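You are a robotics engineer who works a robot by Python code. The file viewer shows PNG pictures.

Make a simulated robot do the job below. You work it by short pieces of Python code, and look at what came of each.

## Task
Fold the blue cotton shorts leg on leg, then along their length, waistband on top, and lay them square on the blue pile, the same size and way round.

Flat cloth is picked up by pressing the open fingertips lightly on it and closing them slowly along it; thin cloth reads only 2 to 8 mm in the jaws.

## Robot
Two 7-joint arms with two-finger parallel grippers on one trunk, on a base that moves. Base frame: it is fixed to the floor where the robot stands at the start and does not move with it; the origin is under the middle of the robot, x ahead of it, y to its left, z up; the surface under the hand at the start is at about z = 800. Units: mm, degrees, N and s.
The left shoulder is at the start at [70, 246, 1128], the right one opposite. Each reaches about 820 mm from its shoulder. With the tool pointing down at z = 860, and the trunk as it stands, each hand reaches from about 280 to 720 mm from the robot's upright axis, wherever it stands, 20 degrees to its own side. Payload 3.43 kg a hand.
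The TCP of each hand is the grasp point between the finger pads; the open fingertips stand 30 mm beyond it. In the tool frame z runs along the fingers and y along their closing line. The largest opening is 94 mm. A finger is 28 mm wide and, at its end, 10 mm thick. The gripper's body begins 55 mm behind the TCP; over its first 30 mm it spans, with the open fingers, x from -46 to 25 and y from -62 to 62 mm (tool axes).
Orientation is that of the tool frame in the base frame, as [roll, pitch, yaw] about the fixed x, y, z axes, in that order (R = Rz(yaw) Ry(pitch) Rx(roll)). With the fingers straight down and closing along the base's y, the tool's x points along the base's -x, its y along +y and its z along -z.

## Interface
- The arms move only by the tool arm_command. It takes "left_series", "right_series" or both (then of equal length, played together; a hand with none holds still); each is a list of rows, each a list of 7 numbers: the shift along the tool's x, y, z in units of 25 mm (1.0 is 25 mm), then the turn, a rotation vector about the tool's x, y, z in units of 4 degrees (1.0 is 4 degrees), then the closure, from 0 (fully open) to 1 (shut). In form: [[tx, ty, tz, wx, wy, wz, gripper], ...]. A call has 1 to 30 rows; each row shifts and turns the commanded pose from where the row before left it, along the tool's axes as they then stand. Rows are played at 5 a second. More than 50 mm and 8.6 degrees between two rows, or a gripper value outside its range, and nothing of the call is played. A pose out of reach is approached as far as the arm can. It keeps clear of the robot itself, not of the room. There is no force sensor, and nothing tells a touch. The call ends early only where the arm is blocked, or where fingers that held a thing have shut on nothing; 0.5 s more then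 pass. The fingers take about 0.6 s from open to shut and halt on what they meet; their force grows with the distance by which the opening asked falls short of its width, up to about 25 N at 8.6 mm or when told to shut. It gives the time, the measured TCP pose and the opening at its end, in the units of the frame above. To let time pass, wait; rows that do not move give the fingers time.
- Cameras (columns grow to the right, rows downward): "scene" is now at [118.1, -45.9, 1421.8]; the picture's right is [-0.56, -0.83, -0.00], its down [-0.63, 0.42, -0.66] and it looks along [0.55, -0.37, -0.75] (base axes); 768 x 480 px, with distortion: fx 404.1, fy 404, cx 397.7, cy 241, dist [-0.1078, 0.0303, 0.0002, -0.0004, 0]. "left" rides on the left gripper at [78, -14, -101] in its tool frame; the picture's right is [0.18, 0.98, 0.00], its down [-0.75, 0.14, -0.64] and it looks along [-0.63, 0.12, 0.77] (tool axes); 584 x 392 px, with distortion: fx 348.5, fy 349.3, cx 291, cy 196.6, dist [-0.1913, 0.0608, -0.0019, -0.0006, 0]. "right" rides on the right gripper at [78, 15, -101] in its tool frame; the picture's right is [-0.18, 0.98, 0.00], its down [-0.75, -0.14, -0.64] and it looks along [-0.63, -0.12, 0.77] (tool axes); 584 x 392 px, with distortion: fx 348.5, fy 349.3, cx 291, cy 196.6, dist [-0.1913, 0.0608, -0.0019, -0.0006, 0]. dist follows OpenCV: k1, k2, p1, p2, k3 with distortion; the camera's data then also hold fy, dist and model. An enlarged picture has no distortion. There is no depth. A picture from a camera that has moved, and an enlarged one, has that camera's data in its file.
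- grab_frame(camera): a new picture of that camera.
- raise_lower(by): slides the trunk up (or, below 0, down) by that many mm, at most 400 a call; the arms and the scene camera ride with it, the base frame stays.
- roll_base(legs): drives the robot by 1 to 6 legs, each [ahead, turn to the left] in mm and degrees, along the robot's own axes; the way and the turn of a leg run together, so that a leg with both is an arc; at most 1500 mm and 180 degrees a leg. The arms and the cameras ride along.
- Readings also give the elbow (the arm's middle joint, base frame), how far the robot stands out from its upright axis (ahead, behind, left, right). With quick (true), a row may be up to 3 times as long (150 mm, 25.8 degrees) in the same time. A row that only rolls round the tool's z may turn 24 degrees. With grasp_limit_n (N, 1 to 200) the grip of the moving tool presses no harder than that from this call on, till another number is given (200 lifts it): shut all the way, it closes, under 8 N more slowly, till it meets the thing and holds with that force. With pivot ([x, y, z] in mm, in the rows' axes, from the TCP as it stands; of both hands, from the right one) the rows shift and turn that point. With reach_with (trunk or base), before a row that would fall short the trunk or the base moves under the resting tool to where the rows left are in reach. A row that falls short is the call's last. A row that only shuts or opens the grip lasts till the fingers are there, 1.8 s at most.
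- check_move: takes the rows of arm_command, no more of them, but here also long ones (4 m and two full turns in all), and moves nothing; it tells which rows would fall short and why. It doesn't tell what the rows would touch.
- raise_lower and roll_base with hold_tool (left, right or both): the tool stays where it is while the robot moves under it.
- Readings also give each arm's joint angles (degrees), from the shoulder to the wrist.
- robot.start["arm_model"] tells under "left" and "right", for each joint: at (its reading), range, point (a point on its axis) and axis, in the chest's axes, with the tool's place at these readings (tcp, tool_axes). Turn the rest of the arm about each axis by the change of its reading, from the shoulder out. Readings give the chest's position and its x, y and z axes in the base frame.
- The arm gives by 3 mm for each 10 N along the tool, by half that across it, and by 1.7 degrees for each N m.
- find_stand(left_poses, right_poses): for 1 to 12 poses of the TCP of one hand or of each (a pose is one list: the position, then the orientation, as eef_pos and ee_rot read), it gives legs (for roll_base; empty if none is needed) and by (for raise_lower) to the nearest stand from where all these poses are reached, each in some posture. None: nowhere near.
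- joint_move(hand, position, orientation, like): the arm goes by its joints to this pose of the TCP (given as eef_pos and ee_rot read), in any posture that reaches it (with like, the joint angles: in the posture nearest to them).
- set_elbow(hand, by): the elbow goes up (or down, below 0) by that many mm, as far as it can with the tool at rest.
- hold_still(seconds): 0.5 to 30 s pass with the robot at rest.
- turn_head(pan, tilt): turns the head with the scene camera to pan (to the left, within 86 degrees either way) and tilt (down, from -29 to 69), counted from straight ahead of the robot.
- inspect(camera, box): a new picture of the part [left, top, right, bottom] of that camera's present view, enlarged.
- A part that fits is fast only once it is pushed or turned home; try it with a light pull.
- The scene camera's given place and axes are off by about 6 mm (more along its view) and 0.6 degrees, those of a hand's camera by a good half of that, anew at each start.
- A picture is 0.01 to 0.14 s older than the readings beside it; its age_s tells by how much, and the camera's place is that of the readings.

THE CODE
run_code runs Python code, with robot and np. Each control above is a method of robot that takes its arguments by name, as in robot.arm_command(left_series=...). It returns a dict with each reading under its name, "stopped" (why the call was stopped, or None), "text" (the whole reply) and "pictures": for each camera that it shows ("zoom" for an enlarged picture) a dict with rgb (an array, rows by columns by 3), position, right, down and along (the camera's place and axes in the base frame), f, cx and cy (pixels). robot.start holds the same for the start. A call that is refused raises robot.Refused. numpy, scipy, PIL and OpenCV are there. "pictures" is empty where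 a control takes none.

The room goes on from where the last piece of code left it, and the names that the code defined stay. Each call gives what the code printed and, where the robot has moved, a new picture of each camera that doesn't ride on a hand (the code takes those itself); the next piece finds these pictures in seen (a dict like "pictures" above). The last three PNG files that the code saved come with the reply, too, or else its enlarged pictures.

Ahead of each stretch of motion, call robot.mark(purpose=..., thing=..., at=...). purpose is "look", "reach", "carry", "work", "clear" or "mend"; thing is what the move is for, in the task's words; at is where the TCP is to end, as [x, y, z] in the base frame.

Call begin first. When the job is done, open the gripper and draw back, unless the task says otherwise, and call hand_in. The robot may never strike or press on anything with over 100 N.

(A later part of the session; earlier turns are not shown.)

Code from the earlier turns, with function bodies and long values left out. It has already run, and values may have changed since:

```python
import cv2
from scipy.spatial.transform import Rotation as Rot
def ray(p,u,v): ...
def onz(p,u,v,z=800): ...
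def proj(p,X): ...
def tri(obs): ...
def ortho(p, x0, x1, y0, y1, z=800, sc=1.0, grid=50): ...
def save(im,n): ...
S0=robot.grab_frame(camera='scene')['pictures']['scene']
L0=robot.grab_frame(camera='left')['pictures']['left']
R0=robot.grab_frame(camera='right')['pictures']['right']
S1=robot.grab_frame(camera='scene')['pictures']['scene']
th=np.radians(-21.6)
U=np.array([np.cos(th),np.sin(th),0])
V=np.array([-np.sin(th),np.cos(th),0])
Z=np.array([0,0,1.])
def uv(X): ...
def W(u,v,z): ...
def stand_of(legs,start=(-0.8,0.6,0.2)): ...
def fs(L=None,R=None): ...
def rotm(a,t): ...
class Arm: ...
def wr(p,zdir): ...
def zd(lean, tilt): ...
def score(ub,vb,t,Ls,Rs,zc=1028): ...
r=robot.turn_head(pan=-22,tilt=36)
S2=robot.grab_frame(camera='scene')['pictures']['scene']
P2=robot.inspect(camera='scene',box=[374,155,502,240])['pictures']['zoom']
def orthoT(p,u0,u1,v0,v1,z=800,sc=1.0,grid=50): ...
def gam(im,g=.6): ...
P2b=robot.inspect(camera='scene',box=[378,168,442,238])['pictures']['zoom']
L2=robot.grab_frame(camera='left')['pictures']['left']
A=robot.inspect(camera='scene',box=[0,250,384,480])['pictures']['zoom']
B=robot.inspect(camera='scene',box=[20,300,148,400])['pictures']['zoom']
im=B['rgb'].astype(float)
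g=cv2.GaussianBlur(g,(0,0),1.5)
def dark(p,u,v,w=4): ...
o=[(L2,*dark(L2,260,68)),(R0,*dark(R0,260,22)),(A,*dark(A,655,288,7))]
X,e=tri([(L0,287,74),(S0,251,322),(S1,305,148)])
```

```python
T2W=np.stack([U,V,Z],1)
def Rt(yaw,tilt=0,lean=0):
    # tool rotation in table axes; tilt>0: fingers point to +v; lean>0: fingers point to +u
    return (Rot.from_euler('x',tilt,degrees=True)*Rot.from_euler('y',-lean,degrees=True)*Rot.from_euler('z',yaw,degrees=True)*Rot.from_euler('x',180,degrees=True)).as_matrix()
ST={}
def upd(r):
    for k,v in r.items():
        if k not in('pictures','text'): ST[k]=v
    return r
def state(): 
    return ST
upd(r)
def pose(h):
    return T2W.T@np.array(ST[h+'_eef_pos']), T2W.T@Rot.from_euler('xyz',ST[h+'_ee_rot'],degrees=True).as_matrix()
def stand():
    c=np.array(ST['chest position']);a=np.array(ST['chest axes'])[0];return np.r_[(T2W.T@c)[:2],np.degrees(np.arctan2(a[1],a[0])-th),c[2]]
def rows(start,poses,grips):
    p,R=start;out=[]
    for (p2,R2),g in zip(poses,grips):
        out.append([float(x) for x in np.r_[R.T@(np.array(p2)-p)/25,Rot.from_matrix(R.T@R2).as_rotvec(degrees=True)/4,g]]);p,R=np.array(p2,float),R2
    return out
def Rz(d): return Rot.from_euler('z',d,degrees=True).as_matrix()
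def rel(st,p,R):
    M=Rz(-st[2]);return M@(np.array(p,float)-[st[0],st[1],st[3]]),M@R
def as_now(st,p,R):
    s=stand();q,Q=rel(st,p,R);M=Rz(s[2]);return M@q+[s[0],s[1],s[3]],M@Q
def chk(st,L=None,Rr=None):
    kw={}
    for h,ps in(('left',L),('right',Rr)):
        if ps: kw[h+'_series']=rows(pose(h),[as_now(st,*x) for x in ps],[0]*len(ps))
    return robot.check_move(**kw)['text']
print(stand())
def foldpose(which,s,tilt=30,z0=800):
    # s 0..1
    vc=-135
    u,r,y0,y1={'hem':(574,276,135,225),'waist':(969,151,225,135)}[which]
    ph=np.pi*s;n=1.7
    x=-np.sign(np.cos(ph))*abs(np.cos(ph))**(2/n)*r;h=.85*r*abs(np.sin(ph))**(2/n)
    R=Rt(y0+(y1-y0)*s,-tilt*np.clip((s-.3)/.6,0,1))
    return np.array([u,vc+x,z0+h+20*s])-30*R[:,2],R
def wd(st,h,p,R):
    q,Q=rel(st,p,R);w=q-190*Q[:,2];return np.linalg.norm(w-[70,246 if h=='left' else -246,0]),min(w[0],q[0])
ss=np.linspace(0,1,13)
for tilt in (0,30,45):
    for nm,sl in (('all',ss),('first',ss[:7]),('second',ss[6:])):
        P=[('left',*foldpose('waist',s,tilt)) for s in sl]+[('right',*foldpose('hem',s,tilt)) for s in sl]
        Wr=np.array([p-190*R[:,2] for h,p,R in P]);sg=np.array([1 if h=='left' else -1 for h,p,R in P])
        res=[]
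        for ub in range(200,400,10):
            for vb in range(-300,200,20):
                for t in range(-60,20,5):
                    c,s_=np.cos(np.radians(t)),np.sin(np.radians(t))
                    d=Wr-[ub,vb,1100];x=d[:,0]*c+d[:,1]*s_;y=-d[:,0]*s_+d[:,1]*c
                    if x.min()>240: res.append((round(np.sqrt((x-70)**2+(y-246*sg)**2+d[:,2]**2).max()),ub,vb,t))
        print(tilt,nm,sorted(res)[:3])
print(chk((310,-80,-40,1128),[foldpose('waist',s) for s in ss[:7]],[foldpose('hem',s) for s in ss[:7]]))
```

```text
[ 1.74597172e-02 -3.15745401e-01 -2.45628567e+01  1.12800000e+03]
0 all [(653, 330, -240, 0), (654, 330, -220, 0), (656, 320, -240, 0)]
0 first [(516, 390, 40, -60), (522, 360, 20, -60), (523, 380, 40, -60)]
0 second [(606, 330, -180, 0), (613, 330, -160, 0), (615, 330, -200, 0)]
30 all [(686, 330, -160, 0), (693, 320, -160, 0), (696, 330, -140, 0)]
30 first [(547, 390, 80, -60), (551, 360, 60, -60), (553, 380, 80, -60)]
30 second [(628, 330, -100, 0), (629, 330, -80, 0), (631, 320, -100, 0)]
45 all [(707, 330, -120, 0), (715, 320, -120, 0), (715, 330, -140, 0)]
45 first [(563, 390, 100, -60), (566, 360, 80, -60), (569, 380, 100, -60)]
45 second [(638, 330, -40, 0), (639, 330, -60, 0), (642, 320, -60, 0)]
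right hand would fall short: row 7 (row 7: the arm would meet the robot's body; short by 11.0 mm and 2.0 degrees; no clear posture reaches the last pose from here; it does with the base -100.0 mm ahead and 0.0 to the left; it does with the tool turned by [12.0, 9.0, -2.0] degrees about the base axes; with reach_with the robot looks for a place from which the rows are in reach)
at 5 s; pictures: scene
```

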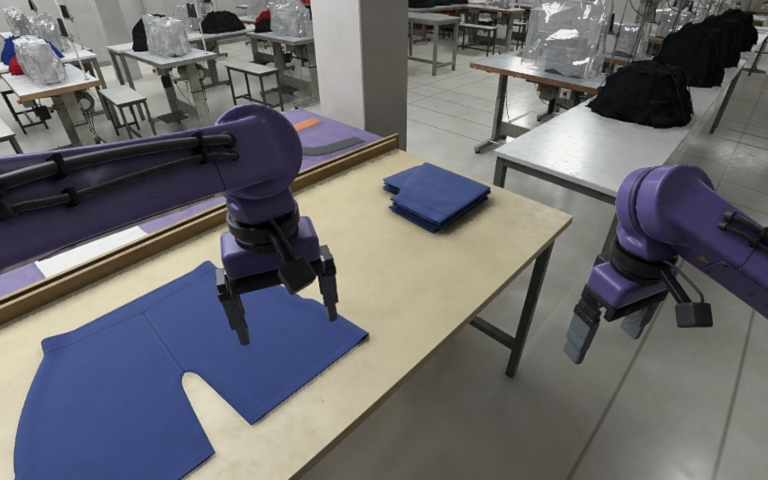

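```python
st0=(0,0,0,1128)
def ok(st,L=None,Rr=None):
    t=chk(st,L,Rr);return 'fall short' not in t,t
print(ok(st0,None,[((400,-200,900),Rt(180))]))
for yaw,tilt,y,z in ((180,0,-50,1030),(180,0,50,1030),(225,-30,150,850),(225,-30,250,850),(225,-45,200,850),(225,0,150,850)):
    out=[]
    for x in range(320,160,-20):
        o,t=ok(st0,None,[((400,-200,z),Rt(180)),((380,y,z),Rt(yaw,tilt)),((x,y,z),Rt(yaw,tilt))])
        if not o: out.append((x,t[28:130]));break
    print(yaw,tilt,y,z,out)
```

```text
(True, 'every row is in reach')
180 0 -50 1030 [(320, ' row 2, 3 (row 2: the arm would meet the other arm; short by 66.0 mm and 0.0 degrees; another posture ')]
180 0 50 1030 [(320, ' row 2, 3 (row 2: the arm would meet the other arm; short by 166.0 mm and 0.0 degrees; another posture')]
225 -30 150 850 [(320, ' row 2, 3 (row 2: joint 2 at its end (1 is at the shoulder); short by 22.0 mm and 3.0 degrees; no clea')]
225 -30 250 850 [(320, ' row 2, 3 (row 2: joint 2 at its end (1 is at the shoulder); short by 107.0 mm and 13.0 degrees; no cl')]
225 -45 200 850 [(320, " row 2, 3 (row 2: the arm would meet the robot's body; short by 97.0 mm and 15.0 degrees; no clear pos")]
225 0 150 850 [(220, " row 3 (row 3: the arm would meet the robot's body; short by 5.0 mm and 0.0 degrees; the last pose is ")]
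at 5 s; pictures: scene
```

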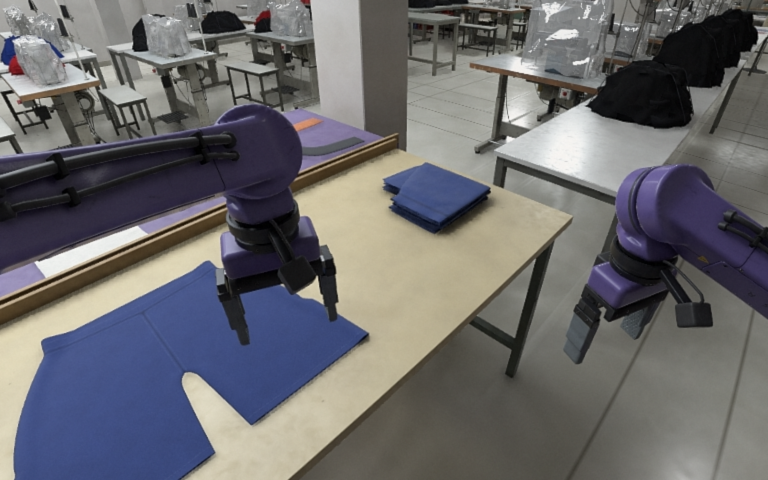

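```python
def arc(st,a,t):
    h=np.radians(st[2]);tt=np.radians(t)
    if abs(t)<1e-6: return (st[0]+a*np.cos(h),st[1]+a*np.sin(h),st[2],st[3])
    return (st[0]+a/tt*(np.sin(h+tt)-np.sin(h)),st[1]-a/tt*(np.cos(h+tt)-np.cos(h)),st[2]+t,st[3])
def chkseq(seq):
    # seq: list of (stand, leftpose, rightpose)
    L=rows(pose('left'),[as_now(s,*l) for s,l,r_ in seq],[0]*len(seq));Rr=rows(pose('right'),[as_now(s,*r_) for s,l,r_ in seq],[0]*len(seq))
    return robot.check_move(left_series=L,right_series=Rr)['text']
def fp(s,th_=35,tw=20): return foldpose('hem',s,th_),foldpose('waist',s,tw)
def up(P,h): return (P[0]+[0,0,h],P[1])
res=[]
ssn=np.linspace(0,1,21);FP=[fp(s) for s in ssn]
WN=np.array([a[0]-190*a[1][:,2] for a,b in FP]);WF=np.array([b[0]-190*b[1][:,2] for a,b in FP])
def marg(st):
    c,s_=np.cos(np.radians(st[2])),np.sin(np.radians(st[2]))
    d=WN-[st[0],st[1],1128];x=d[:,0]*c+d[:,1]*s_;y=-d[:,0]*s_+d[:,1]*c
    e=WF-[st[0],st[1],1128];X=e[:,0]*c+e[:,1]*s_;Y=-e[:,0]*s_+e[:,1]*c
    m1=625-np.sqrt((x-70)**2+(y-246)**2+d[:,2]**2);m2=625-np.sqrt((X-70)**2+(Y+246)**2+e[:,2]**2)
    m3=x-235-np.clip(-y-100,0,None)*.4
    # near wrist left of far arm line
    a=np.stack([X-70,Y+246],1);a/=np.linalg.norm(a,axis=1)[:,None];m4=(a[:,0]*(y+246)-a[:,1]*(x-70))-140
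    return np.min([m1,m2,m3,m4],0)
for ub in range(220,360,20):
  for vb in range(-700,-380,20):
    for t in range(20,100,10):
        s1=(ub,vb,t,1128);m=np.minimum.accumulate(marg(s1))
        if m[6]<10: continue
        for a in range(150,420,30):
            for dt in range(-30,70,10):
                s2=arc(s1,a,dt)
                if s2[0]>350+max(0,(70-s2[2]))*.7: continue
                m2=np.minimum.accumulate(marg(s2)[::-1])[::-1];mm=np.minimum(m,m2);k=mm.argmax()
                if mm[k]>5: res.append((round(mm[k]),s1[:3],a,dt,tuple(np.round(s2[:3])),ssn[k].round(2)))
res.sort(key=lambda x:-x[0])
for x in res[:12]: print(x)
```

```text
at 5 s; pictures: none, as the robot has not moved
```

```python
def search(th_,tw,zc=1128):
    global WN,WF
    FP=[fp(s,th_,tw) for s in ssn]
    WN=np.array([a[0]-190*a[1][:,2] for a,b in FP]);WF=np.array([b[0]-190*b[1][:,2] for a,b in FP])
    res=[]
    for ub in range(200,380,20):
      for vb in range(-720,-300,20):
        for t in range(0,110,10):
            s1=(ub,vb,t,1128);m=np.minimum.accumulate(marg(s1))
            if m[5]<-25: continue
            for a in range(120,450,30):
                for dt in range(-40,70,10):
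                    s2=arc(s1,a,dt)
                    if s2[0]>350+max(0,(70-s2[2]))*.9: continue
                    m2=np.minimum.accumulate(marg(s2)[::-1])[::-1];mm=np.minimum(m,m2);k=mm.argmax()
                    res.append((round(mm[k]),s1[:3],a,dt,tuple(int(x) for x in np.round(s2[:3])),float(ssn[k].round(2))))
    res.sort(key=lambda x:-x[0]);return res
for a in ((35,20),(20,0),(0,0)):
    print(a)
    for x in search(*a)[:4]: print(x)
```

```text
(35, 20)
(-24, (260, -540, 60), 210, 10, (349, -350, 70), 0.4)
(-27, (260, -500, 50), 180, 20, (350, -345, 70), 0.4)
(-29, (240, -620, 70), 270, -10, (354, -376, 60), 0.35)
(-30, (220, -600, 70), 270, -10, (334, -356, 60), 0.35)
(20, 0)
(-5, (280, -520, 50), 120, 10, (349, -422, 60), 0.35)
(-7, (260, -680, 80), 270, -20, (352, -428, 60), 0.3)
(-7, (260, -600, 70), 210, -10, (349, -410, 60), 0.35)
(-8, (260, -560, 60), 180, 0, (350, -404, 60), 0.35)
(0, 0)
(-1, (280, -600, 70), 180, 0, (342, -431, 70), 0.4)
(-4, (280, -660, 80), 240, -10, (342, -428, 70), 0.35)
(-4, (280, -580, 60), 150, 10, (343, -444, 70), 0.35)
(-5, (280, -620, 70), 180, 0, (342, -451, 70), 0.35)
at 5 s; pictures: none, as the robot has not moved
```

```python
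far=((330,-620,830),Rt(135))
for yaw,tilt,y,z in ((90,0,-100,830),(90,0,-170,830),(90,0,-240,830),(-90,0,-170,830),(-90,0,-240,830),(110,-30,-100,1020),(110,-30,-30,1020),(110,0,-170,1020)):
    out=[]
    for x in range(300,120,-20):
        t=chkseq([(st0,((450,-30,1000),Rt(135 if yaw>0 else 225)),far),(st0,((400,y,z),Rt(yaw,tilt)),far),(st0,((x,y,z),Rt(yaw,tilt)),far)])
        if 'short' in t: out.append((x,t[:130]));break
    print(yaw,tilt,y,z,out)
# room for a sideways stand
for u in (1000,1060,1120,1180):
    print(u,fs(None,[list(W(u,-300,830))+[180,0,158.4]]) and None, end=' ')
    r_=robot.find_stand(right_poses=[list(W(u,-300,830))+[180,0,158.4]])
    if r_['legs'] is not None: print(stand_of(r_['legs'],(0.3,-.3,-46.19)),r_['by'])
    else: print(None)
```

```text
90 0 -100 830 [(160, "left hand would fall short: row 3 (row 3: the arm would meet the robot's body; short by 22.0 mm and 0.0 degrees; the last pose is ")]
90 0 -170 830 [(160, "left hand would fall short: row 3 (row 3: the arm would meet the robot's body; short by 23.0 mm and 0.0 degrees; the last pose is ")]
90 0 -240 830 [(300, 'left hand would fall short: row 2, 3 (row 2: joint 2 at its end (1 is at the shoulder); short by 33.0 mm and 5.0 degrees; no clear')]
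-90 0 -170 830 [(300, "left hand would fall short: row 2, 3 (row 2: the arm would meet the robot's body; short by 44.0 mm and 9.0 degrees; another postur")]
-90 0 -240 830 [(300, "left hand would fall short: row 2, 3 (row 2: the arm would meet the robot's body; short by 92.0 mm and 16.0 degrees; no clear post")]
110 -30 -100 1020 [(180, "left hand would fall short: row 3 (row 3: the arm would meet the robot's body; short by 18.0 mm and 0.0 degrees; the last pose is ")]
110 -30 -30 1020 [(220, 'left hand would fall short: row 3 (row 3: joint 4 at its end (1 is at the shoulder); short by 16.0 mm and 0.0 degrees; the last po')]
110 0 -170 1020 [(180, "left hand would fall short: row 3 (row 3: the arm would meet the robot's body; short by 22.0 mm and 0.0 degrees; the last pose is ")]
1000 None (array([435. ,  48.7]), np.float64(5.4)) 0.0
1060 None (array([372.5, -88.1]), np.float64(35.4)) 0.0
1120 None (array([372.5, -88.1]), np.float64(35.4)) -100.0
1180 None None
at 5 s; pictures: scene
```

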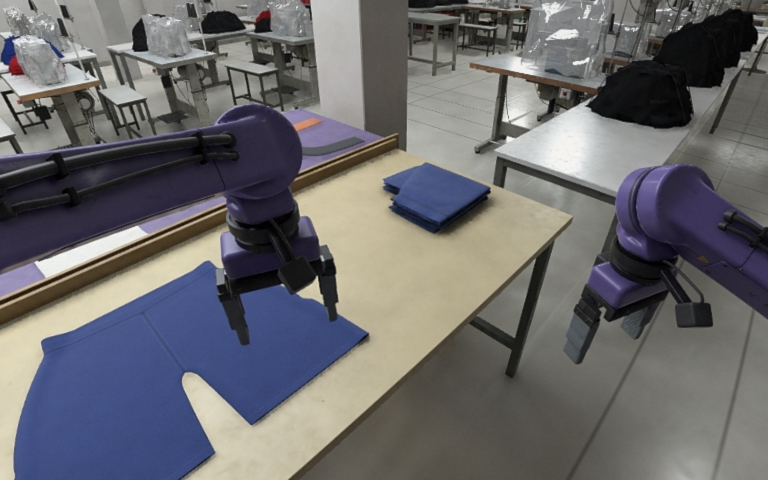

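```python
vc=-135
def foldpose(which,s,tilt=30,lean=30,z0=800,k=.85):
    u,r,y0,y1,sg={'hem':(574,276,135,225,1),'waist':(969,151,225,135,-1)}[which]
    ph=np.pi*s;n=1.7
    x=-np.sign(np.cos(ph))*abs(np.cos(ph))**(2/n)*r;h=k*r*abs(np.sin(ph))**(2/n)
    R=Rt(y0+(y1-y0)*s,-tilt*np.clip((s-.45)/.45,0,1),sg*lean*np.interp(s,[0,.1,.5,1],[0,0,1,.8]))
    return np.array([u,vc+x,z0+h+20*s])-30*R[:,2],R
def fp(s,th_=30,tw=20): return foldpose('hem',s,th_,30),foldpose('waist',s,tw,10)
def marg(st):
    c,s_=np.cos(np.radians(st[2])),np.sin(np.radians(st[2]))
    d=WN-[st[0],st[1],1128];x=d[:,0]*c+d[:,1]*s_;y=-d[:,0]*s_+d[:,1]*c
    e=WF-[st[0],st[1],1128];X=e[:,0]*c+e[:,1]*s_;Y=-e[:,0]*s_+e[:,1]*c
    m1=625-np.sqrt((x-70)**2+(y-246)**2+d[:,2]**2);m2=625-np.sqrt((X-70)**2+(Y+246)**2+e[:,2]**2)
    m3=np.minimum(x-205,y+190)
    a=np.stack([X-70,Y+246],1);a/=np.linalg.norm(a,axis=1)[:,None];m4=(a[:,0]*(y+246)-a[:,1]*(x-70))-130
    return np.min([m1,m2,m3,m4],0)
def search(th_,tw,umax=325):
    global WN,WF
    FP=[fp(s,th_,tw) for s in ssn]
    WN=np.array([a[0]-190*a[1][:,2] for a,b in FP]);WF=np.array([b[0]-190*b[1][:,2] for a,b in FP])
    res=[]
    for ub in range(200,380,20):
      for vb in range(-720,-300,20):
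        for t in range(0,100,10):
            s1=(ub,vb,t,1128);m=np.minimum.accumulate(marg(s1))
            if m[5]<-15: continue
            for a in range(60,450,30):
                for dt in range(-40,70,10):
                    s2=arc(s1,a,dt)
                    if s2[0]>umax+max(0,(70-s2[2]))*1.3: continue
                    m2=np.minimum.accumulate(marg(s2)[::-1])[::-1];mm=np.minimum(m,m2);k=mm.argmax()
                    res.append((round(mm[k]),s1[:3],a,dt,tuple(int(x) for x in np.round(s2[:3])),float(ssn[k].round(2))))
    res.sort(key=lambda x:-x[0]);return res
def full(s1,a,dt,sw,th_=30,tw=20,zc=1128):
    s1=tuple(s1)+(zc,);h,w=fp(0,th_,tw)
    seq=[(s1,up(h,120),up(w,120))]+[(s1,*fp(s,th_,tw)) for s in np.linspace(0,sw,7)]
    seq+=[(arc(s1,a*f,dt*f),*fp(sw,th_,tw)) for f in (.25,.5,.75,1)]
    s2=arc(s1,a,dt);seq+=[(s2,*fp(s,th_,tw)) for s in np.linspace(sw,1,8)[1:]]
    return chkseq(seq)
for a_ in ((30,20),(20,10)):
    print(a_)
    for x in search(*a_)[:5]: print(x,full(x[1],x[2],x[3],x[5],*a_)[:260])
```

```text
(30, 20)
(-36, (260, -520, 50), 150, 30, (323, -386, 80), 0.35) left hand would fall short: row 12, 18, 19 (row 12: the arm would meet the robot's body; short by 13.0 mm and 1.0 degrees; no clear posture reaches the last pose from here; it does with the base 100.0 mm ahead and 0.0 to the left; it does with the tool turned 
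(-39, (260, -500, 50), 150, 30, (323, -366, 80), 0.4) left hand would fall short: row 19 (row 19: the arm is stretched; short by 46.0 mm and 7.0 degrees; no clear posture reaches the last pose from here; it does with the base 100.0 mm ahead and 0.0 to the left; it does with the tool turned by [-11.0, -26.0, 11.0]
(-42, (260, -560, 60), 180, 20, (321, -392, 80), 0.35) left hand would fall short: row 12, 18, 19 (row 12: the arm would meet the robot's body; short by 4.0 mm and 0.0 degrees; no clear posture reaches the last pose from here; it does with the base 100.0 mm ahead and 0.0 to the left; it does with the tool turned b
(-43, (260, -500, 50), 120, 20, (320, -397, 70), 0.3) left hand would fall short: row 12 (row 12: the arm would meet the robot's body; short by 11.0 mm and 1.0 degrees; another posture of the arm reaches the last pose; with reach_with the robot looks for a place from which the rows are in reach)
right hand would 
(-49, (260, -500, 50), 120, 30, (310, -392, 80), 0.35) left hand would fall short: row 18, 19 (row 18: the arm is stretched; short by 36.0 mm and 6.0 degrees; no clear posture reaches the last pose from here; it does with the base 100.0 mm ahead and 0.0 to the left and the trunk moved by -150.0; it does with the t
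(20, 10)
(-21, (260, -500, 50), 120, 20, (320, -397, 70), 0.35) right hand would fall short: row 8, 18, 19 (row 8: the arm is stretched; short by 28.0 mm and 5.0 degrees; no clear posture reaches the last pose from here; it does with the base 100.0 mm ahead and 0.0 to the left; it does with the tool turned by [-14.0, -26.0
(-25, (260, -500, 50), 120, 30, (310, -392, 80), 0.35) left hand would fall short: row 19 (row 19: joint 2 at its end (1 is at the shoulder); short by 52.0 mm and 8.0 degrees; no clear posture reaches the last pose from here; it does with the base 100.0 mm ahead and 0.0 to the left; it does with the tool turned by
(-27, (280, -520, 60), 120, 20, (321, -408, 80), 0.35) left hand would fall short: row 18, 19 (row 18: the arm is stretched; short by 6.0 mm and 1.0 degrees; no clear posture reaches the last pose from here; it does with the base 100.0 mm ahead and 0.0 to the left; it does with the tool turned by [-25.0, -6.0, 15.
(-28, (260, -560, 60), 180, 20, (321, -392, 80), 0.35) left hand would fall short: row 12, 19 (row 12: the arm would meet the robot's body; short by 4.0 mm and 0.0 degrees; the last pose is in reach with the trunk moved by -100.0 mm; with reach_with the robot looks for a place from which the rows are in reach)
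rig
(-29, (260, -520, 50), 120, 20, (320, -417, 70), 0.3) right hand would fall short: row 8, 18, 19 (row 8: the arm is stretched; short by 22.0 mm and 4.0 degrees; no clear posture reaches the last pose from here; it does with the base 100.0 mm ahead and 0.0 to the left; it does with the tool turned by [-28.0, -9.0,
at 5 s; pictures: scene
```

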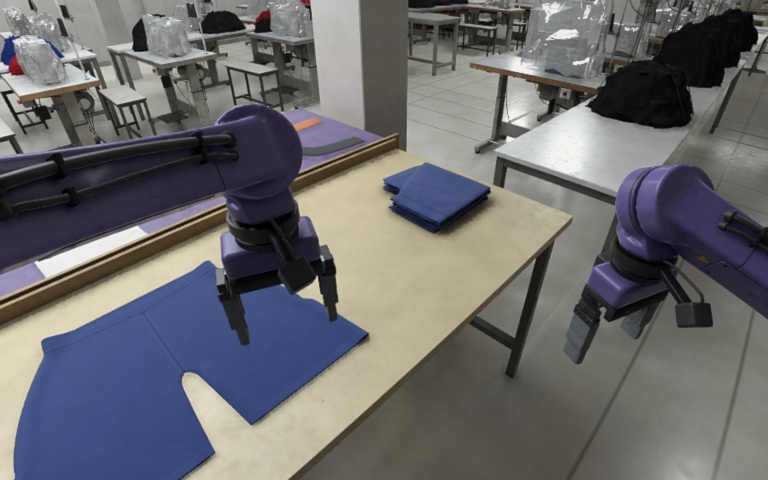

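```python
from scipy.optimize import differential_evolution
TH,TW=35,25
ssn=np.linspace(0,1,41)
FP=[fp(s,TH,TW) for s in ssn]
WN=np.array([a[0]-190*a[1][:,2] for a,b in FP]);WF=np.array([b[0]-190*b[1][:,2] for a,b in FP])
ZC=1078
def marg(st):
    c,s_=np.cos(np.radians(st[2])),np.sin(np.radians(st[2]))
    d=WN-[st[0],st[1],ZC];x=d[:,0]*c+d[:,1]*s_;y=-d[:,0]*s_+d[:,1]*c
    e=WF-[st[0],st[1],ZC];X=e[:,0]*c+e[:,1]*s_;Y=-e[:,0]*s_+e[:,1]*c
    m1=615-np.sqrt((x-70)**2+(y-246)**2+d[:,2]**2);m2=615-np.sqrt((X-70)**2+(Y+246)**2+e[:,2]**2)
    m3=np.minimum(x-215,y+200)
    a=np.stack([X-70,Y+246],1);a/=np.linalg.norm(a,axis=1)[:,None];m4=(a[:,0]*(y+246)-a[:,1]*(x-70))-120
    room=np.interp(st[2],[5,35,70,90],[435,385,340,320])-st[0]
    return np.minimum(np.min([m1,m2,m3,m4],0),room+15)
def cost(x,ret=False):
    s1=(x[0],x[1],x[2],ZC);s2=arc(s1,x[3],x[4]);s3=arc(s2,x[5],x[6]);i,j=int(x[7]),int(x[8])
    m=[marg(s1)[:i+1].min(),marg(arc(s1,x[3]/2,x[4]/2))[i],marg(s2)[i:j+1].min(),marg(arc(s2,x[5]/2,x[6]/2))[j],marg(s3)[j:].min()]
    if ret: return s1,s2,s3,ssn[i],ssn[j],np.round(m)
    return -min(m)+.05*(abs(x[4])+abs(x[6]))
o=differential_evolution(cost,[(200,380),(-700,-400),(20,90),(50,300),(-20,60),(50,300),(-60,30),(4,20),(20,34)],maxiter=60,popsize=15,seed=1,polish=False)
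x=o.x;print(np.round(x));print([np.round(a,2) for a in cost(x,True)])
def full3(x,zc):
    s1=(x[0],x[1],x[2],zc);s2=arc(s1,x[3],x[4]);s3=arc(s2,x[5],x[6]);a,b=ssn[int(x[7])],ssn[int(x[8])]
    f=lambda s:fp(s,TH,TW);h,w=f(0)
    seq=[(s1,up(h,120),up(w,120))]+[(s1,*f(s)) for s in np.linspace(0,a,4)]
    seq+=[(arc(s1,x[3]*k,x[4]*k),*f(a)) for k in (.33,.66,1)]+[(s2,*f(s)) for s in np.linspace(a,b,5)[1:]]
    seq+=[(arc(s2,x[5]*k,x[6]*k),*f(b)) for k in (.33,.66,1)]+[(s3,*f(s)) for s in np.linspace(b,1,5)[1:]]
    return chkseq(seq)
for zc in (1128,1078): print(zc,full3(x,zc))
```

```text
[ 299. -547.   64.   66.   26.  171.  -12.   14.   24.]
[array([ 298.99, -547.14,   63.55, 1078.  ]), array([ 314.3 , -483.61,   89.34, 1078.  ]), array([ 334.67, -314.1 ,   76.96, 1078.  ]), np.float64(0.35), np.float64(0.58), array([13., 38., 14., 22., 13.])]
1128 every row is in reach
1078 every row is in reach
at 5 s; pictures: scene
```

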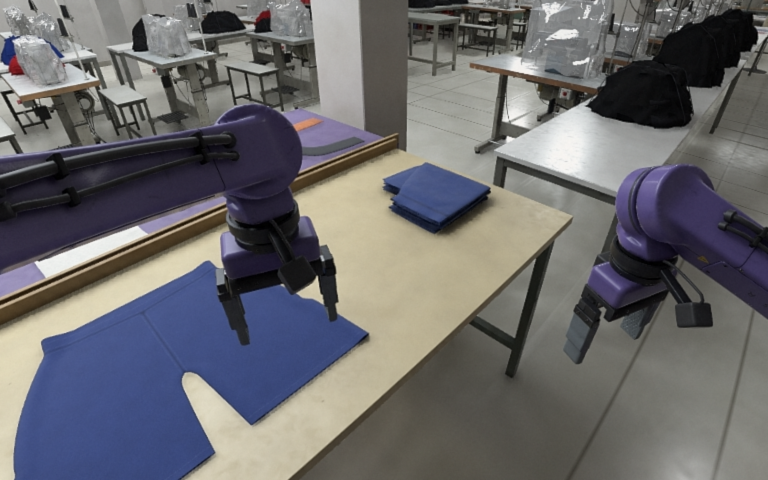

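```python
found=set()
for u in (1130,1160,1185,1210):
    for v in (-200,-330,-460,-590,-700):
        r_=robot.find_stand(left_poses=[list(W(u,v,830))+[180,0,100]])
        if r_['legs'] is not None:
            s_=stand_of(r_['legs'],(0.3,-.3,-46.19));print(u,v,s_,r_['by'])
        else: print(u,v,None)
```

```text
1130 -200 (array([ 347.3, -323.6]), np.float64(-39.6)) -100.0
1130 -330 (array([ 353.3, -491.2]), np.float64(-39.6)) -100.0
1130 -460 (array([ 390. , -590.8]), np.float64(-24.6)) -100.0
1130 -590 (array([ 358.4, -659.2]), np.float64(-39.6)) -100.0
1130 -700 (array([ 365. , -826.4]), np.float64(-39.6)) -100.0
1160 -200 None
1160 -330 None
1160 -460 (array([ 358.4, -659.2]), np.float64(-39.6)) -100.0
1160 -590 (array([ 365. , -826.4]), np.float64(-39.6)) -100.0
1160 -700 (array([ 365. , -826.4]), np.float64(-39.6)) -100.0
1185 -200 None
1185 -330 None
1185 -460 None
1185 -590 None
1185 -700 None
1210 -200 None
1210 -330 None
1210 -460 None
1210 -590 None
1210 -700 None
at 5 s; pictures: scene
```

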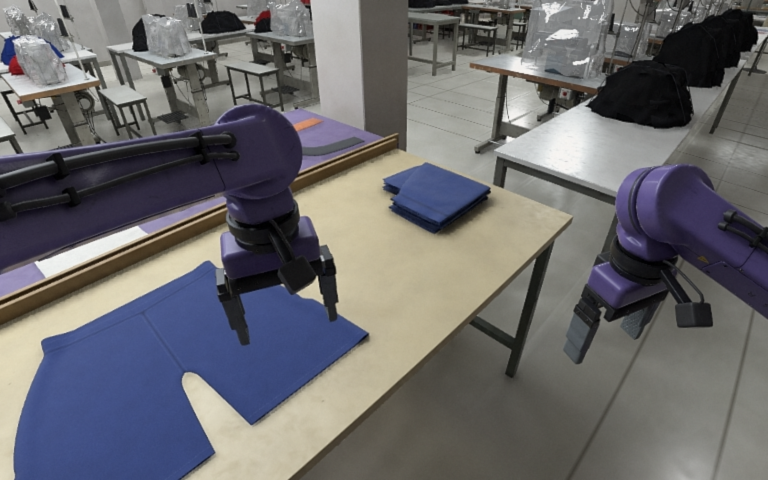

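```python
def roomf(t): return np.interp(abs(t),[5,25,40,55,70,90,110],[435,395,362,328,298,268,230])
def marg(st):
    c,s_=np.cos(np.radians(st[2])),np.sin(np.radians(st[2]))
    d=WN-[st[0],st[1],ZC];x=d[:,0]*c+d[:,1]*s_;y=-d[:,0]*s_+d[:,1]*c
    e=WF-[st[0],st[1],ZC];X=e[:,0]*c+e[:,1]*s_;Y=-e[:,0]*s_+e[:,1]*c
    m1=615-np.sqrt((x-70)**2+(y-246)**2+d[:,2]**2);m2=615-np.sqrt((X-70)**2+(Y+246)**2+e[:,2]**2)
    m3=np.minimum(x-215,y+200)
    a=np.stack([X-70,Y+246],1);a/=np.linalg.norm(a,axis=1)[:,None];m4=(a[:,0]*(y+246)-a[:,1]*(x-70))-120
    return np.minimum(np.min([m1,m2,m3,m4],0),roomf(st[2])-st[0]+10)
def setup(th_,tw,lh,lw):
    global WN,WF,fp,TH,TW
    TH,TW=th_,tw
    def fp(s,a=None,b=None): return foldpose('hem',s,th_,lh),foldpose('waist',s,tw,lw)
    FP=[fp(s) for s in ssn]
    WN=np.array([a[0]-190*a[1][:,2] for a,b in FP]);WF=np.array([b[0]-190*b[1][:,2] for a,b in FP])
for cfg in ((35,25,30,0),(30,20,15,-10),(30,15,30,-15)):
  setup(*cfg)
  for seed in (1,2):
    o=differential_evolution(cost,[(180,380),(-700,-350),(10,90),(20,300),(-20,70),(20,330),(-70,40),(4,20),(16,36)],maxiter=70,popsize=15,seed=seed,polish=False)
    x=o.x;print(cfg,np.round(x),[np.round(a,2).tolist() for a in cost(x,True)]);print('   ',full3(x,1100)[:300])
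```

```text
Traceback (most recent call last):
  File "code20", line 20, in <module>
    o=differential_evolution(cost,[(180,380),(-700,-350),(10,90),(20,300),(-20,70),(20,330),(-70,40),(4,20),(16,36)],maxiter=70,popsize=15,seed=seed,polish=False)
RuntimeError: The map-like callable must be of the form f(func, iterable), returning a sequence of numbers the same length as 'iterable'
at 5 s; pictures: none, as the robot has not moved
```

```python
for cfg in ((35,25,30,0),(30,20,15,-10),(30,15,30,-15)):
  setup(*cfg)
  for seed in (1,):
    o=differential_evolution(cost,[(180,380),(-700,-350),(10,90),(20,300),(-20,70),(20,330),(-70,40),(4,19),(19,36)],maxiter=80,popsize=15,seed=seed,polish=False)
    x=o.x;print(cfg,np.round(x),[np.round(a,2).tolist() for a in cost(x,True)]);print('   ',full3(x,1100)[:300])
```

```text
(35, 25, 30, 0) [ 259. -523.   56.   26.   25.  159.   -8.   14.   20.] [[259.05, -523.13, 55.87, 1078.0], [268.68, -498.69, 81.11, 1078.0], [303.97, -343.83, 73.21, 1078.0], 0.32, 0.5, [-1.0, 46.0, -2.0, 14.0, -1.0]]
    every row is in reach
(30, 20, 15, -10) [ 250. -529.   55.   98.   21.   92.  -13.   14.   28.] [[250.06, -529.01, 54.65, 1078.0], [290.87, -440.38, 75.91, 1078.0], [322.97, -354.47, 63.11, 1078.0], 0.32, 0.68, [-0.0, 43.0, -0.0, 4.0, -1.0]]
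    every row is in reach
(30, 15, 30, -15) [ 250. -537.   54.   52.   23.  123.  -12.   12.   26.] [[250.5, -537.48, 54.09, 1078.0], [271.86, -490.32, 77.18, 1078.0], [311.37, -374.3, 65.2, 1078.0], 0.3, 0.62, [5.0, 53.0, 7.0, 18.0, 6.0]]
    every row is in reach
at 5 s; pictures: scene
```

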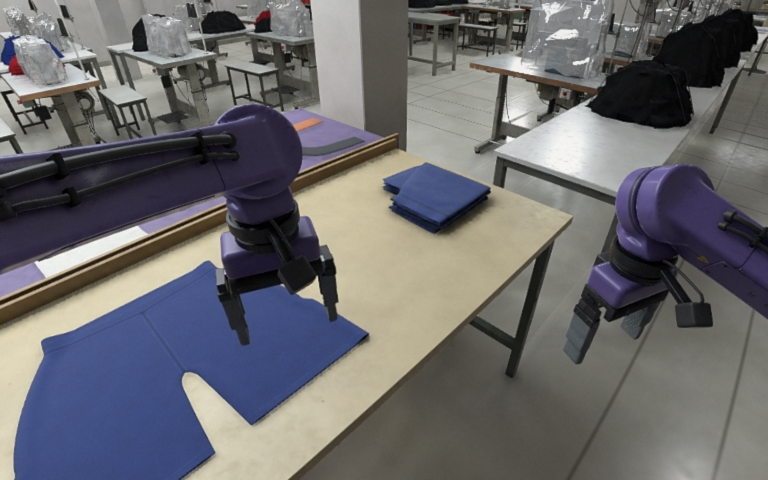

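```python
def legs_to(st,goal,back=False):
    d=np.array(goal[:2])-st[:2];a=np.degrees(np.arctan2(d[1],d[0]));L=np.linalg.norm(d)
    if back: a+=180;L=-L
    w=lambda t:(t+180)%360-180
    return [[0,float(w(a-st[2]))],[float(L),0],[0,float(w(goal[2]-a))]]
lg=legs_to(stand(),(255,-525,-15));print(lg)
robot.mark(purpose="reach",thing="blue cotton shorts (stand for the first fold)",at=list(W(560,-140,1115)))
r=upd(robot.roll_base(legs=lg));print(r['stopped'],r['clock'],stand())
S3=robot.grab_frame(camera='scene')['pictures']['scene']
c=proj(S3,W(790,-950,830))[0];print(c)
P3=robot.inspect(camera='scene',box=[int(c[0]-110),int(c[1]-70),int(c[0]+110),int(c[1]+70)])['pictures']['zoom'];save(gam(P3['rgb'],.7),'z1.png')
```

```text
[[0, -39.51862877367384], [583.3606627748676, 0], [0, 49.08148547022819]]
None 13.2 [ 253.13145155 -536.38278145  -14.65568585 1128.        ]
[412.84594472 329.83698644]
at 13 s; pictures: scene, z1.png
```

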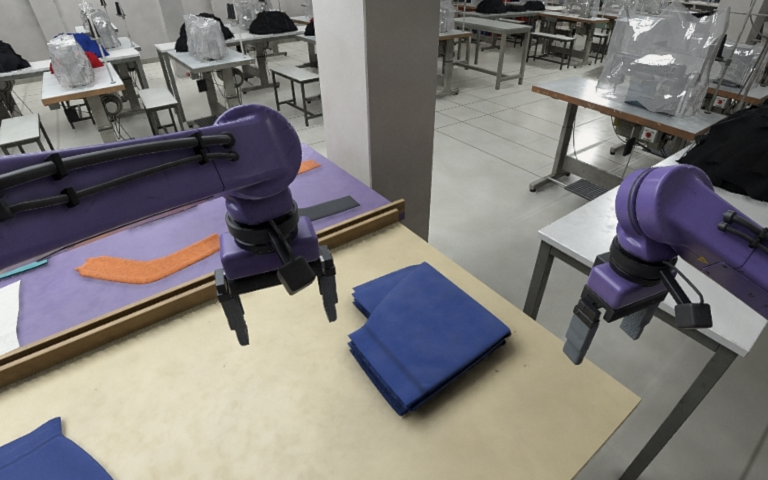

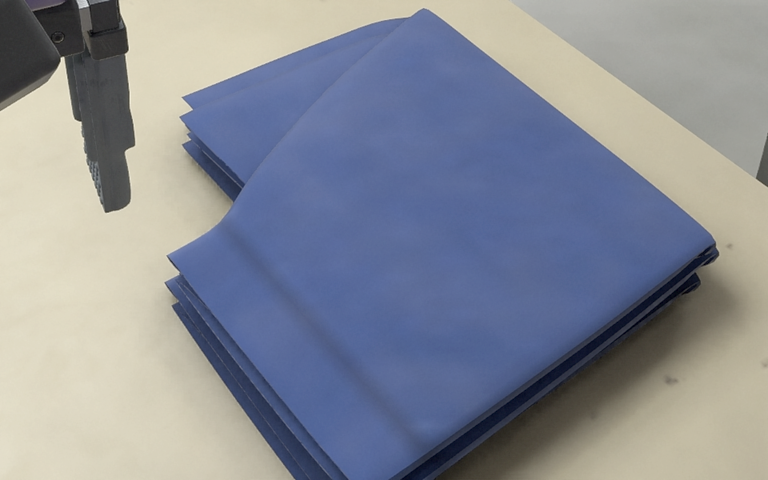

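```python
P3b=robot.inspect(camera='scene',box=[330,340,458,425])['pictures']['zoom'];save(gam(P3b['rgb'],.7),'z1.png')
L3=robot.grab_frame(camera='left')['pictures']['left'];R3=robot.grab_frame(camera='right')['pictures']['right']
save(np.vstack([L3['rgb'],R3['rgb']]),'l.png')
for n,a,b in (('waist outer',(113,250),(167,256)),('fold far',(313,44),(425,9)),('fold near',(678,188),(715,243)),('hem top',(74,153),(179,118)),('hem 2',(68,140),(181,97)),('speck',(652,319),(671,380)),('speck2',(685,222),(730,246))):
    X,e=tri([(P2,*a),(P3,*b)]);print(n,uv(X),e)
X,e=tri([(S2,572,216),(S3,641,399)]);print('table corner',uv(X),e)
save(gam(orthoT(P3,600,1000,-1150,-750,z=845,sc=2)),'o.png')
```

```text
waist outer [ 855.8 -841.   826.1] [np.float64(1.6), np.float64(1.6)]
fold far [  938.4 -1106.    830.2] [np.float64(1.4), np.float64(1.4)]
fold near [  669.3 -1104.9   828.7] [np.float64(1.8), np.float64(1.8)]
hem top [ 953.2 -908.2  823.9] [np.float64(1.5), np.float64(1.5)]
hem 2 [ 972.  -921.4  821. ] [np.float64(2.0), np.float64(2.0)]
speck [  638.4 -1042.2   783.6] [np.float64(1.8), np.float64(1.8)]
speck2 [  684.2 -1147.3   783.6] [np.float64(1.4), np.float64(1.4)]
table corner [  428.  -1208.4   782.7] [np.float64(0.2), np.float64(0.2)]
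at 13 s; pictures: z1.png, l.png, o.png
```

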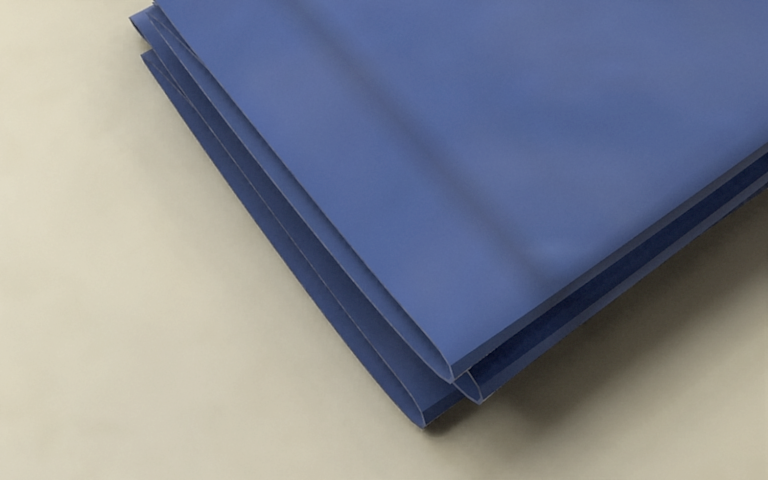

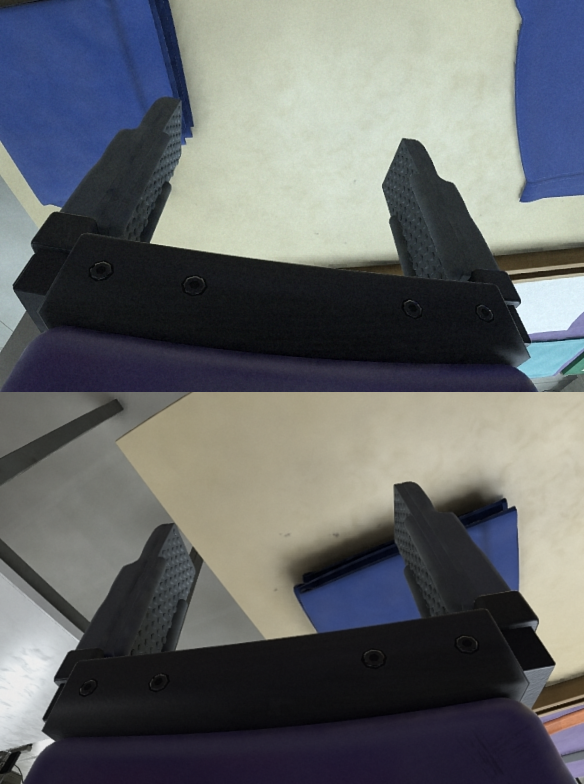

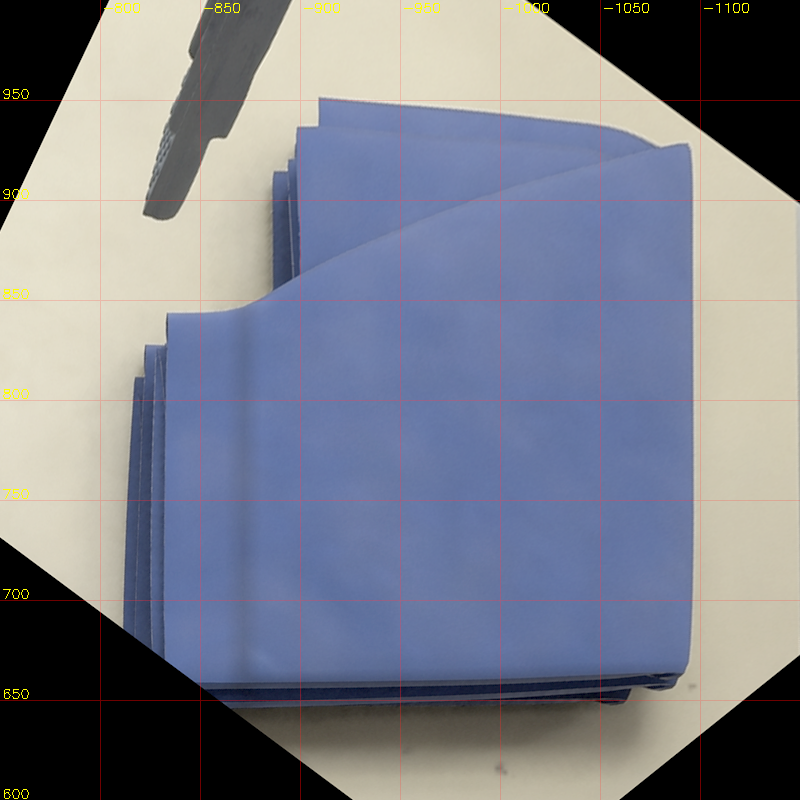

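```python
r=upd(robot.roll_base(legs=[[0,70]]));print(r['stopped'],r['clock'],stand())
r=upd(robot.turn_head(pan=-22,tilt=52))
S4=robot.grab_frame(camera='scene')['pictures']['scene']
L4=robot.grab_frame(camera='left')['pictures']['left'];R4=robot.grab_frame(camera='right')['pictures']['right']
save(np.vstack([L4['rgb'],R4['rgb']]),'l.png')
print(pose('left')[0],pose('right')[0])
```

```text
None 16.9 [ 253.05782664 -536.19682615   54.91979708 1128.        ]
[ 559.82991408 -155.42753069 1115.8       ] [ 795.34623453 -488.94925833 1058.6       ]
at 18 s; pictures: scene, l.png
```

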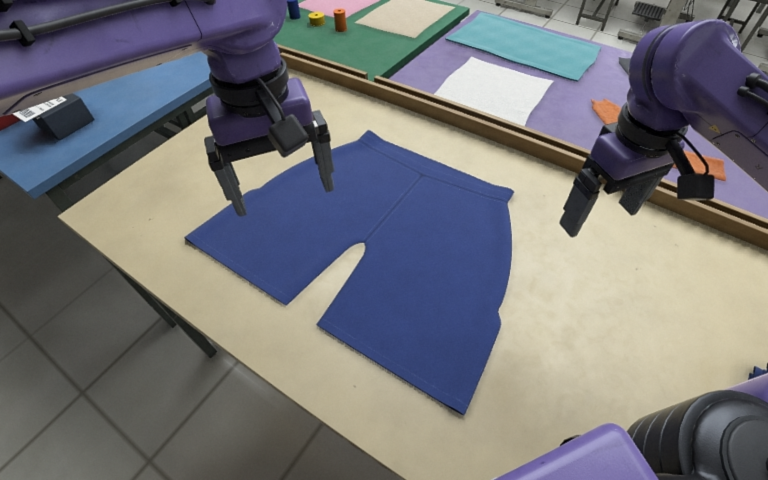

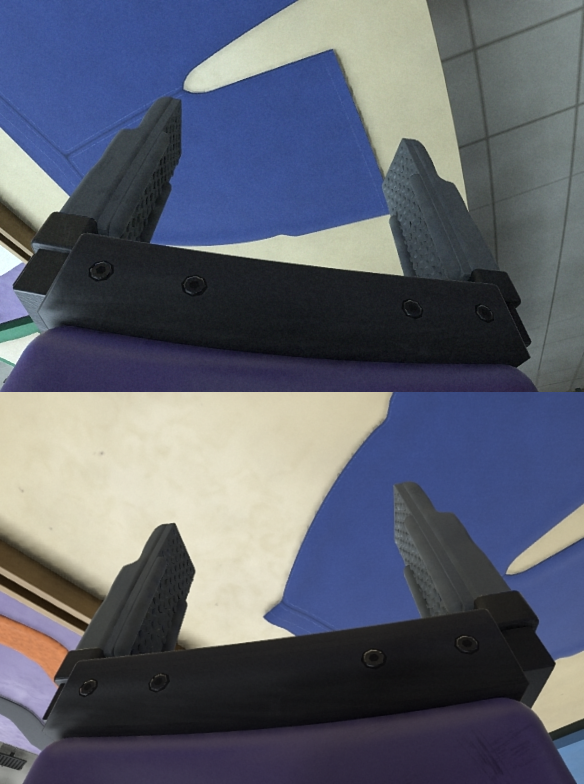

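```python
from scipy.optimize import least_squares
def snap(p,u,v,w=4):
    g=p['rgb'].astype(np.float32);g=np.ascontiguousarray(g[...,0])
    c=cv2.cornerSubPix(g,np.array([[[u,v]]],np.float32),(w,w),(-1,-1),(3,40,.01))[0,0]
    return tuple(c) if np.hypot(c[0]-u,c[1]-v)<2.5 else (u,v)
OBS=[]
def add(n,cam,p,u,v,s=True,sig=1.):
    if s: u,v=snap(p,u,v)
    OBS.append((n,cam,p,u,v,sig*p['f']/400))
for n,cam,p,u,v in [('hRo','s',S0,573,263),('hRo','s',S1,647,147),('hRo','s',S2,369,335),('hRo','s',S4,464,415),('hRo','r',R0,101,52),
 ('hRi','s',S0,441,288),('hRi','s',S1,500,146),('hRi','s',S2,251,425),('hRi','s',S4,317,324),('hRi','r',R0,360,89),('hRi','l',L2,362,85),
 ('hLi','s',S0,404,295),('hLi','s',S1,462,146),('hLi','s',S2,215,454),('hLi','s',S4,287,305),('hLi','l',L2,415,73),('hLi','l',L4,333,49),
 ('hLo','s',S0,251,322),('hLo','s',S1,305,148),('hLo','s',S4,185,238),('hLo','l',L0,287,74),
 ('tL','s',S0,58,423),('tL','s',S1,127,212),('tL','s',S4,58,216),('tL','l',L0,516,125),
 ('tR','s',S2,572,216),('tR','s',S3,641,399),('tR','r',R3,116,49)]: add(n,cam,p,u,v)
for n,cam,p,u,v in [('k1','l',L2,260,68),('k1','r',R0,260,22),('k1','s',S4,352,385),('k2','s',S3,497,390),('k2','r',R3,336,143),('k3','s',S3,523,365),('k3','r',R3,287,143),('k4','l',L0,363,114),('k4','s',S4,150,219),('k5','l',L3,354,236),('k5','r',R4,101,61)]:
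    add(n,cam,p,*dark(p,u,v,3),s=False)
add('k2','s',P2,652,319,False,.6);add('k3','s',P2,685,222,False,.6)
for n,cam,p,u,v in [('cr','s',S0,401,221),('cr','s',S1,472,68),('cr','s',S4,364,243),('cr','r',R0,345,217),('cr','l',L0,18,81),('cr','l',L4,186,91),('cr','r',R4,508,182),('cr','s',S2,186,373),
  ('wR','s',S4,514,190),('wR','r',R4,264,226),('wR','l',L3,523,201),('wR','s',S3,59,417),('wL','s',S4,369,130),('wL','s',S2,42,340),('wL','s',S0,302,151)]: add(n,cam,p,u,v,False,2)
CAL={c:np.zeros(6) for c in 'slr'}
def fix(p,cam,e=None):
    e=CAL[cam] if e is None else e
    if 'dist' not in p or p['dist'] is None or not np.any(p['dist']): B=p.get('_B',None)
    else: B=None
    A=np.stack([p['right'],p['down'],p['along']],1)
    if B is None: B=A
    Rr=Rot.from_rotvec(B@np.radians(e[:3])).as_matrix();q=dict(p);A2=Rr@A
    q['right'],q['down'],q['along']=A2.T;q['position']=np.array(p['position'])+B@e[3:];return q
for z_,s_ in((P2,S2),(P3,S3),(P3b,S3)): z_['_B']=np.stack([s_['right'],s_['down'],s_['along']],1)
print({k:v for k,v in P2.items() if k not in('rgb',)})
def ba():
    names=sorted({o[0] for o in OBS});X0=[tri([(o[2],o[3],o[4]) for o in OBS if o[0]==n])[0] for n in names]
    def f(x):
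        E={c:x[6*i:6*i+6] for i,c in enumerate('slr')};X=x[19:].reshape(-1,3);r=[]
        for n,c,p,u,v,sg in OBS: r+=list((proj(fix(p,c,E[c]),X[names.index(n)])[0]-[u,v])/sg)
        for c,k in zip('slr',(1,.6,.6)): r+=list(E[c]/k/np.array([.4,.4,.4,4,4,6]))
        for n,p in zip(names,X):
            if n[0] in 'kt': r.append((p[2]-x[18])/.3)
        return np.array(r)
    o=least_squares(f,np.r_[np.zeros(18),790,np.ravel(X0)],loss='soft_l1');x=o.x
    for i,c in enumerate('slr'): CAL[c]=x[6*i:6*i+6];print(c,np.round(CAL[c],2))
    print('table z',x[18],'+-',np.sqrt(np.linalg.inv(o.jac.T@o.jac)[18,18]))
    PT={n:T2W.T@p for n,p in zip(names,x[19:].reshape(-1,3))}
    res=o.fun[:2*len(OBS)].reshape(-1,2)
    for n in names: print(n,np.round(PT[n],1),[round(float(np.hypot(*res[i])),1) for i,ob in enumerate(OBS) if ob[0]==n])
    return PT,x[18]
PT,ZT=ba()
save(orthoT(fix(S4,'s'),400,1100,-550,280,z=ZT+4,sc=1.3),'o.png')
```

```text
{'position': array([  68.8, -122. , 1441.3]), 'right': array([-9.283e-01, -3.719e-01, -2.000e-04]), 'down': array([-0.2192,  0.5475, -0.8076]), 'along': array([ 0.3005, -0.7496, -0.5897]), 'f': 2252.4, 'cx': 156.0, 'cy': 485.6, 'age_s': 0.031, '_B': array([[-9.283e-01, -2.192e-01,  3.005e-01],
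       [-3.719e-01,  5.475e-01, -7.496e-01],
       [-2.000e-04, -8.076e-01, -5.897e-01]])}
s [ 1.000e-02 -7.000e-02 -1.900e-01  1.560e+00 -8.060e+00 -1.132e+01]
l [ 0.27 -0.12 -0.05 -0.61 -1.23 -1.65]
r [ 0.01  0.05  0.04  2.82  0.42 -4.44]
table z 800.8273611377944 +- 3.0452430464877955
cr [ 719.1 -131.8  801.3] [1.0, 0.8, 0.5, 0.4, 1.2, 1.0, 0.1, 1.0]
hLi [ 532.3 -101.2  801.4] [0.2, 0.2, 0.5, 1.3, 0.8, 1.1]
hLo [529.5 181.9 806.3] [0.3, 0.3, 0.1, 0.3]
hRi [ 531.2 -168.8  804. ] [0.3, 0.2, 0.5, 0.7, 0.4, 0.6]
hRo [ 535.4 -452.1  804.5] [1.7, 1.1, 1.0, 0.9, 1.4]
k1 [ 482.7 -286.5  800.8] [0.4, 0.4, 0.2]
k2 [  634.8 -1034.    800.8] [14.9, 1.0, 1.9]
k3 [  611.2 -1088.7   800.8] [1.0, 1.0, 26.7]
k4 [520.  293.9 800.8] [0.1, 0.3]
k5 [ 959.6 -614.   800.8] [58.5, 0.8]
tL [405.2 491.6 800.8] [0.4, 0.4, 0.3, 1.0]
tR [  425.1 -1203.    800.8] [0.6, 1.0, 0.4]
wL [1008.4   60.3  813.7] [0.0, 0.2, 0.3]
wR [1007.4 -328.8  814.9] [0.4, 0.6, 0.6, 0.5]
at 18 s; pictures: o.png
```

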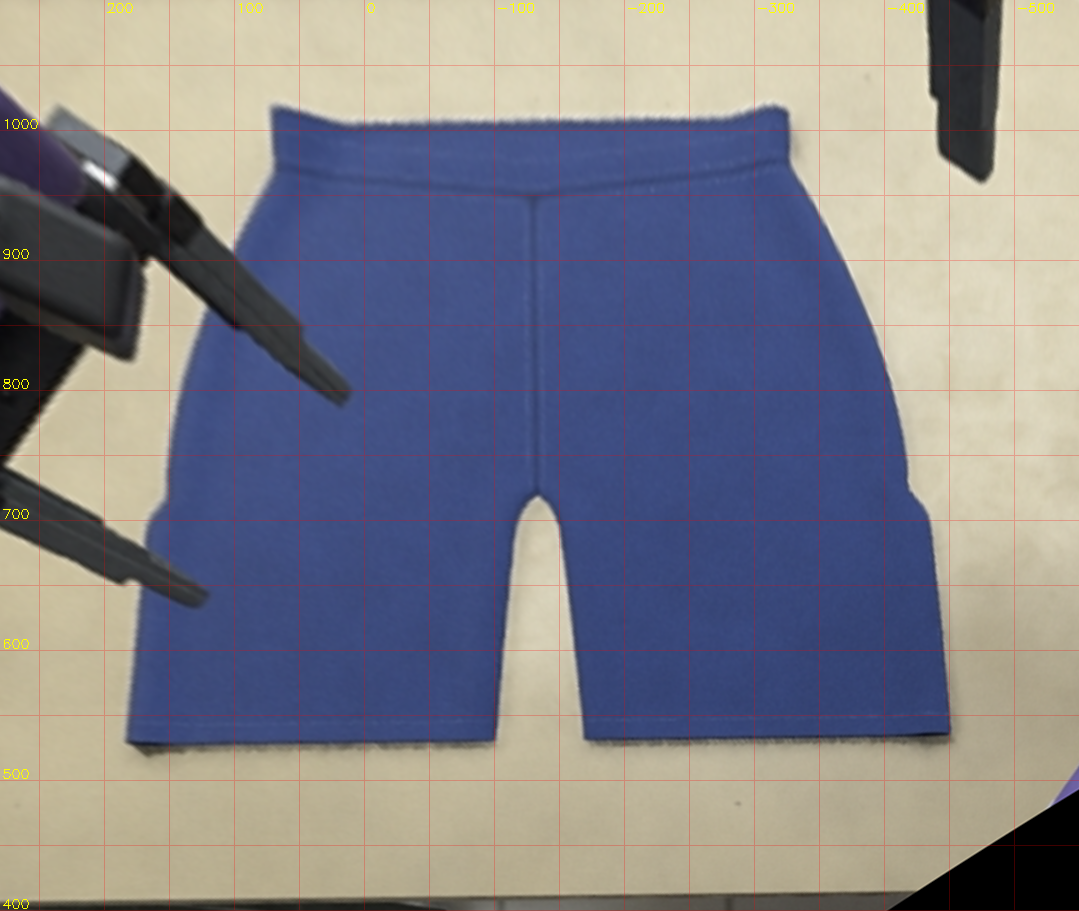

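```python
OBS=[o for o in OBS if o[0] not in('k5',) and not (o[0] in('k2','k3') and o[2] is P2)]
from scipy.spatial.transform import Slerp
CMD={'left':None,'right':None};GR={'left':0.,'right':0.}
def gw(w): return float(np.clip(1-w/94,0,1))
def cur(h): return CMD[h] if CMD[h] is not None else pose(h)
def path(h,wps,n,g=None,ease=True):
    # smooth path through waypoints, n rows
    P=[cur(h)]+list(wps);p=np.array([x[0] for x in P],float);Rr=Rot.from_matrix(np.array([x[1] for x in P]))
    d=np.maximum(np.linalg.norm(np.diff(p,axis=0),axis=1),5.5*np.degrees((Rr[:-1].inv()*Rr[1:]).magnitude()))+1e-6;c=np.r_[0,np.cumsum(d)];c/=c[-1]
    t=np.arange(1,n+1)/n
    if ease: t=.55*t+.45*(.5-.5*np.cos(np.pi*t))
    t=np.clip(t,0,1);sl=Slerp(c,Rr)
    ps=[(np.array([np.interp(x,c,p[:,k]) for k in range(3)]),sl(x).as_matrix()) for x in t]
    g=GR[h] if g is None else g
    return ps,list(GR[h]+(g-GR[h])*np.clip(t*1.3,0,1))
def play(L=None,Rr=None,check=True,**kw):
    ser={}
    for h,a in(('left',L),('right',Rr)):
        if a: ser[h+'_series']=rows(cur(h),*a)
    if check:
        t=robot.check_move(**ser)['text']
        if 'short' in t: print('CHECK',t);return None
    r=upd(robot.arm_command(**ser,**kw))
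    for h,a in(('left',L),('right',Rr)):
        if a:
            CMD[h]=a[0][-1];GR[h]=a[1][-1]
            p,R=pose(h);print(h,np.round(p,1),'err',np.round(p-CMD[h][0],1),round(np.degrees(Rot.from_matrix(R.T@CMD[h][1]).magnitude()),1),'w',r[h+'_gripper_width'])
    print('t',r['clock'],'stopped',r['stopped'],'trunk',r['chest position'][2])
    if r['stopped']: print(r['text']);CMD['left']=CMD['right']=None
    return r
def Wv(p): return [float(x) for x in T2W@np.array(p)]
def cams(n='h.png'):
    l=robot.grab_frame(camera='left')['pictures']['left'];r_=robot.grab_frame(camera='right')['pictures']['right']
    save(np.hstack([gam(l['rgb'],.8),gam(r_['rgb'],.8)]),n);return l,r_
eh=np.array([.707,.707,0]);ew=np.array([-.707,.707,0])
Ch=np.array([535,-452,800.]);Cw=np.array([1008,-329,800.])
hl=(Ch+30*eh+[0,0,85],Rt(135));hr=(Cw+30*ew+[0,0,85],Rt(225))
robot.mark(purpose="reach",thing="blue cotton shorts, right hem corner and right waist corner",at=Wv(hl[0]))
r=play(path('left',[up(hl,70),hl],19,gw(60)),path('right',[up(hr,50),hr],19,gw(60)))
L5,R5=cams()
```

```text
left [ 556.6 -430.6  884.7] err [ 0.4  0.2 -0.3] 0.2 w 59.0
right [ 987.2 -308.1  885.5] err [ 0.5 -0.3  0.5] 0.2 w 59.0
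t 22.5 stopped None trunk 1128.4
at 23 s; pictures: scene, h.png
```

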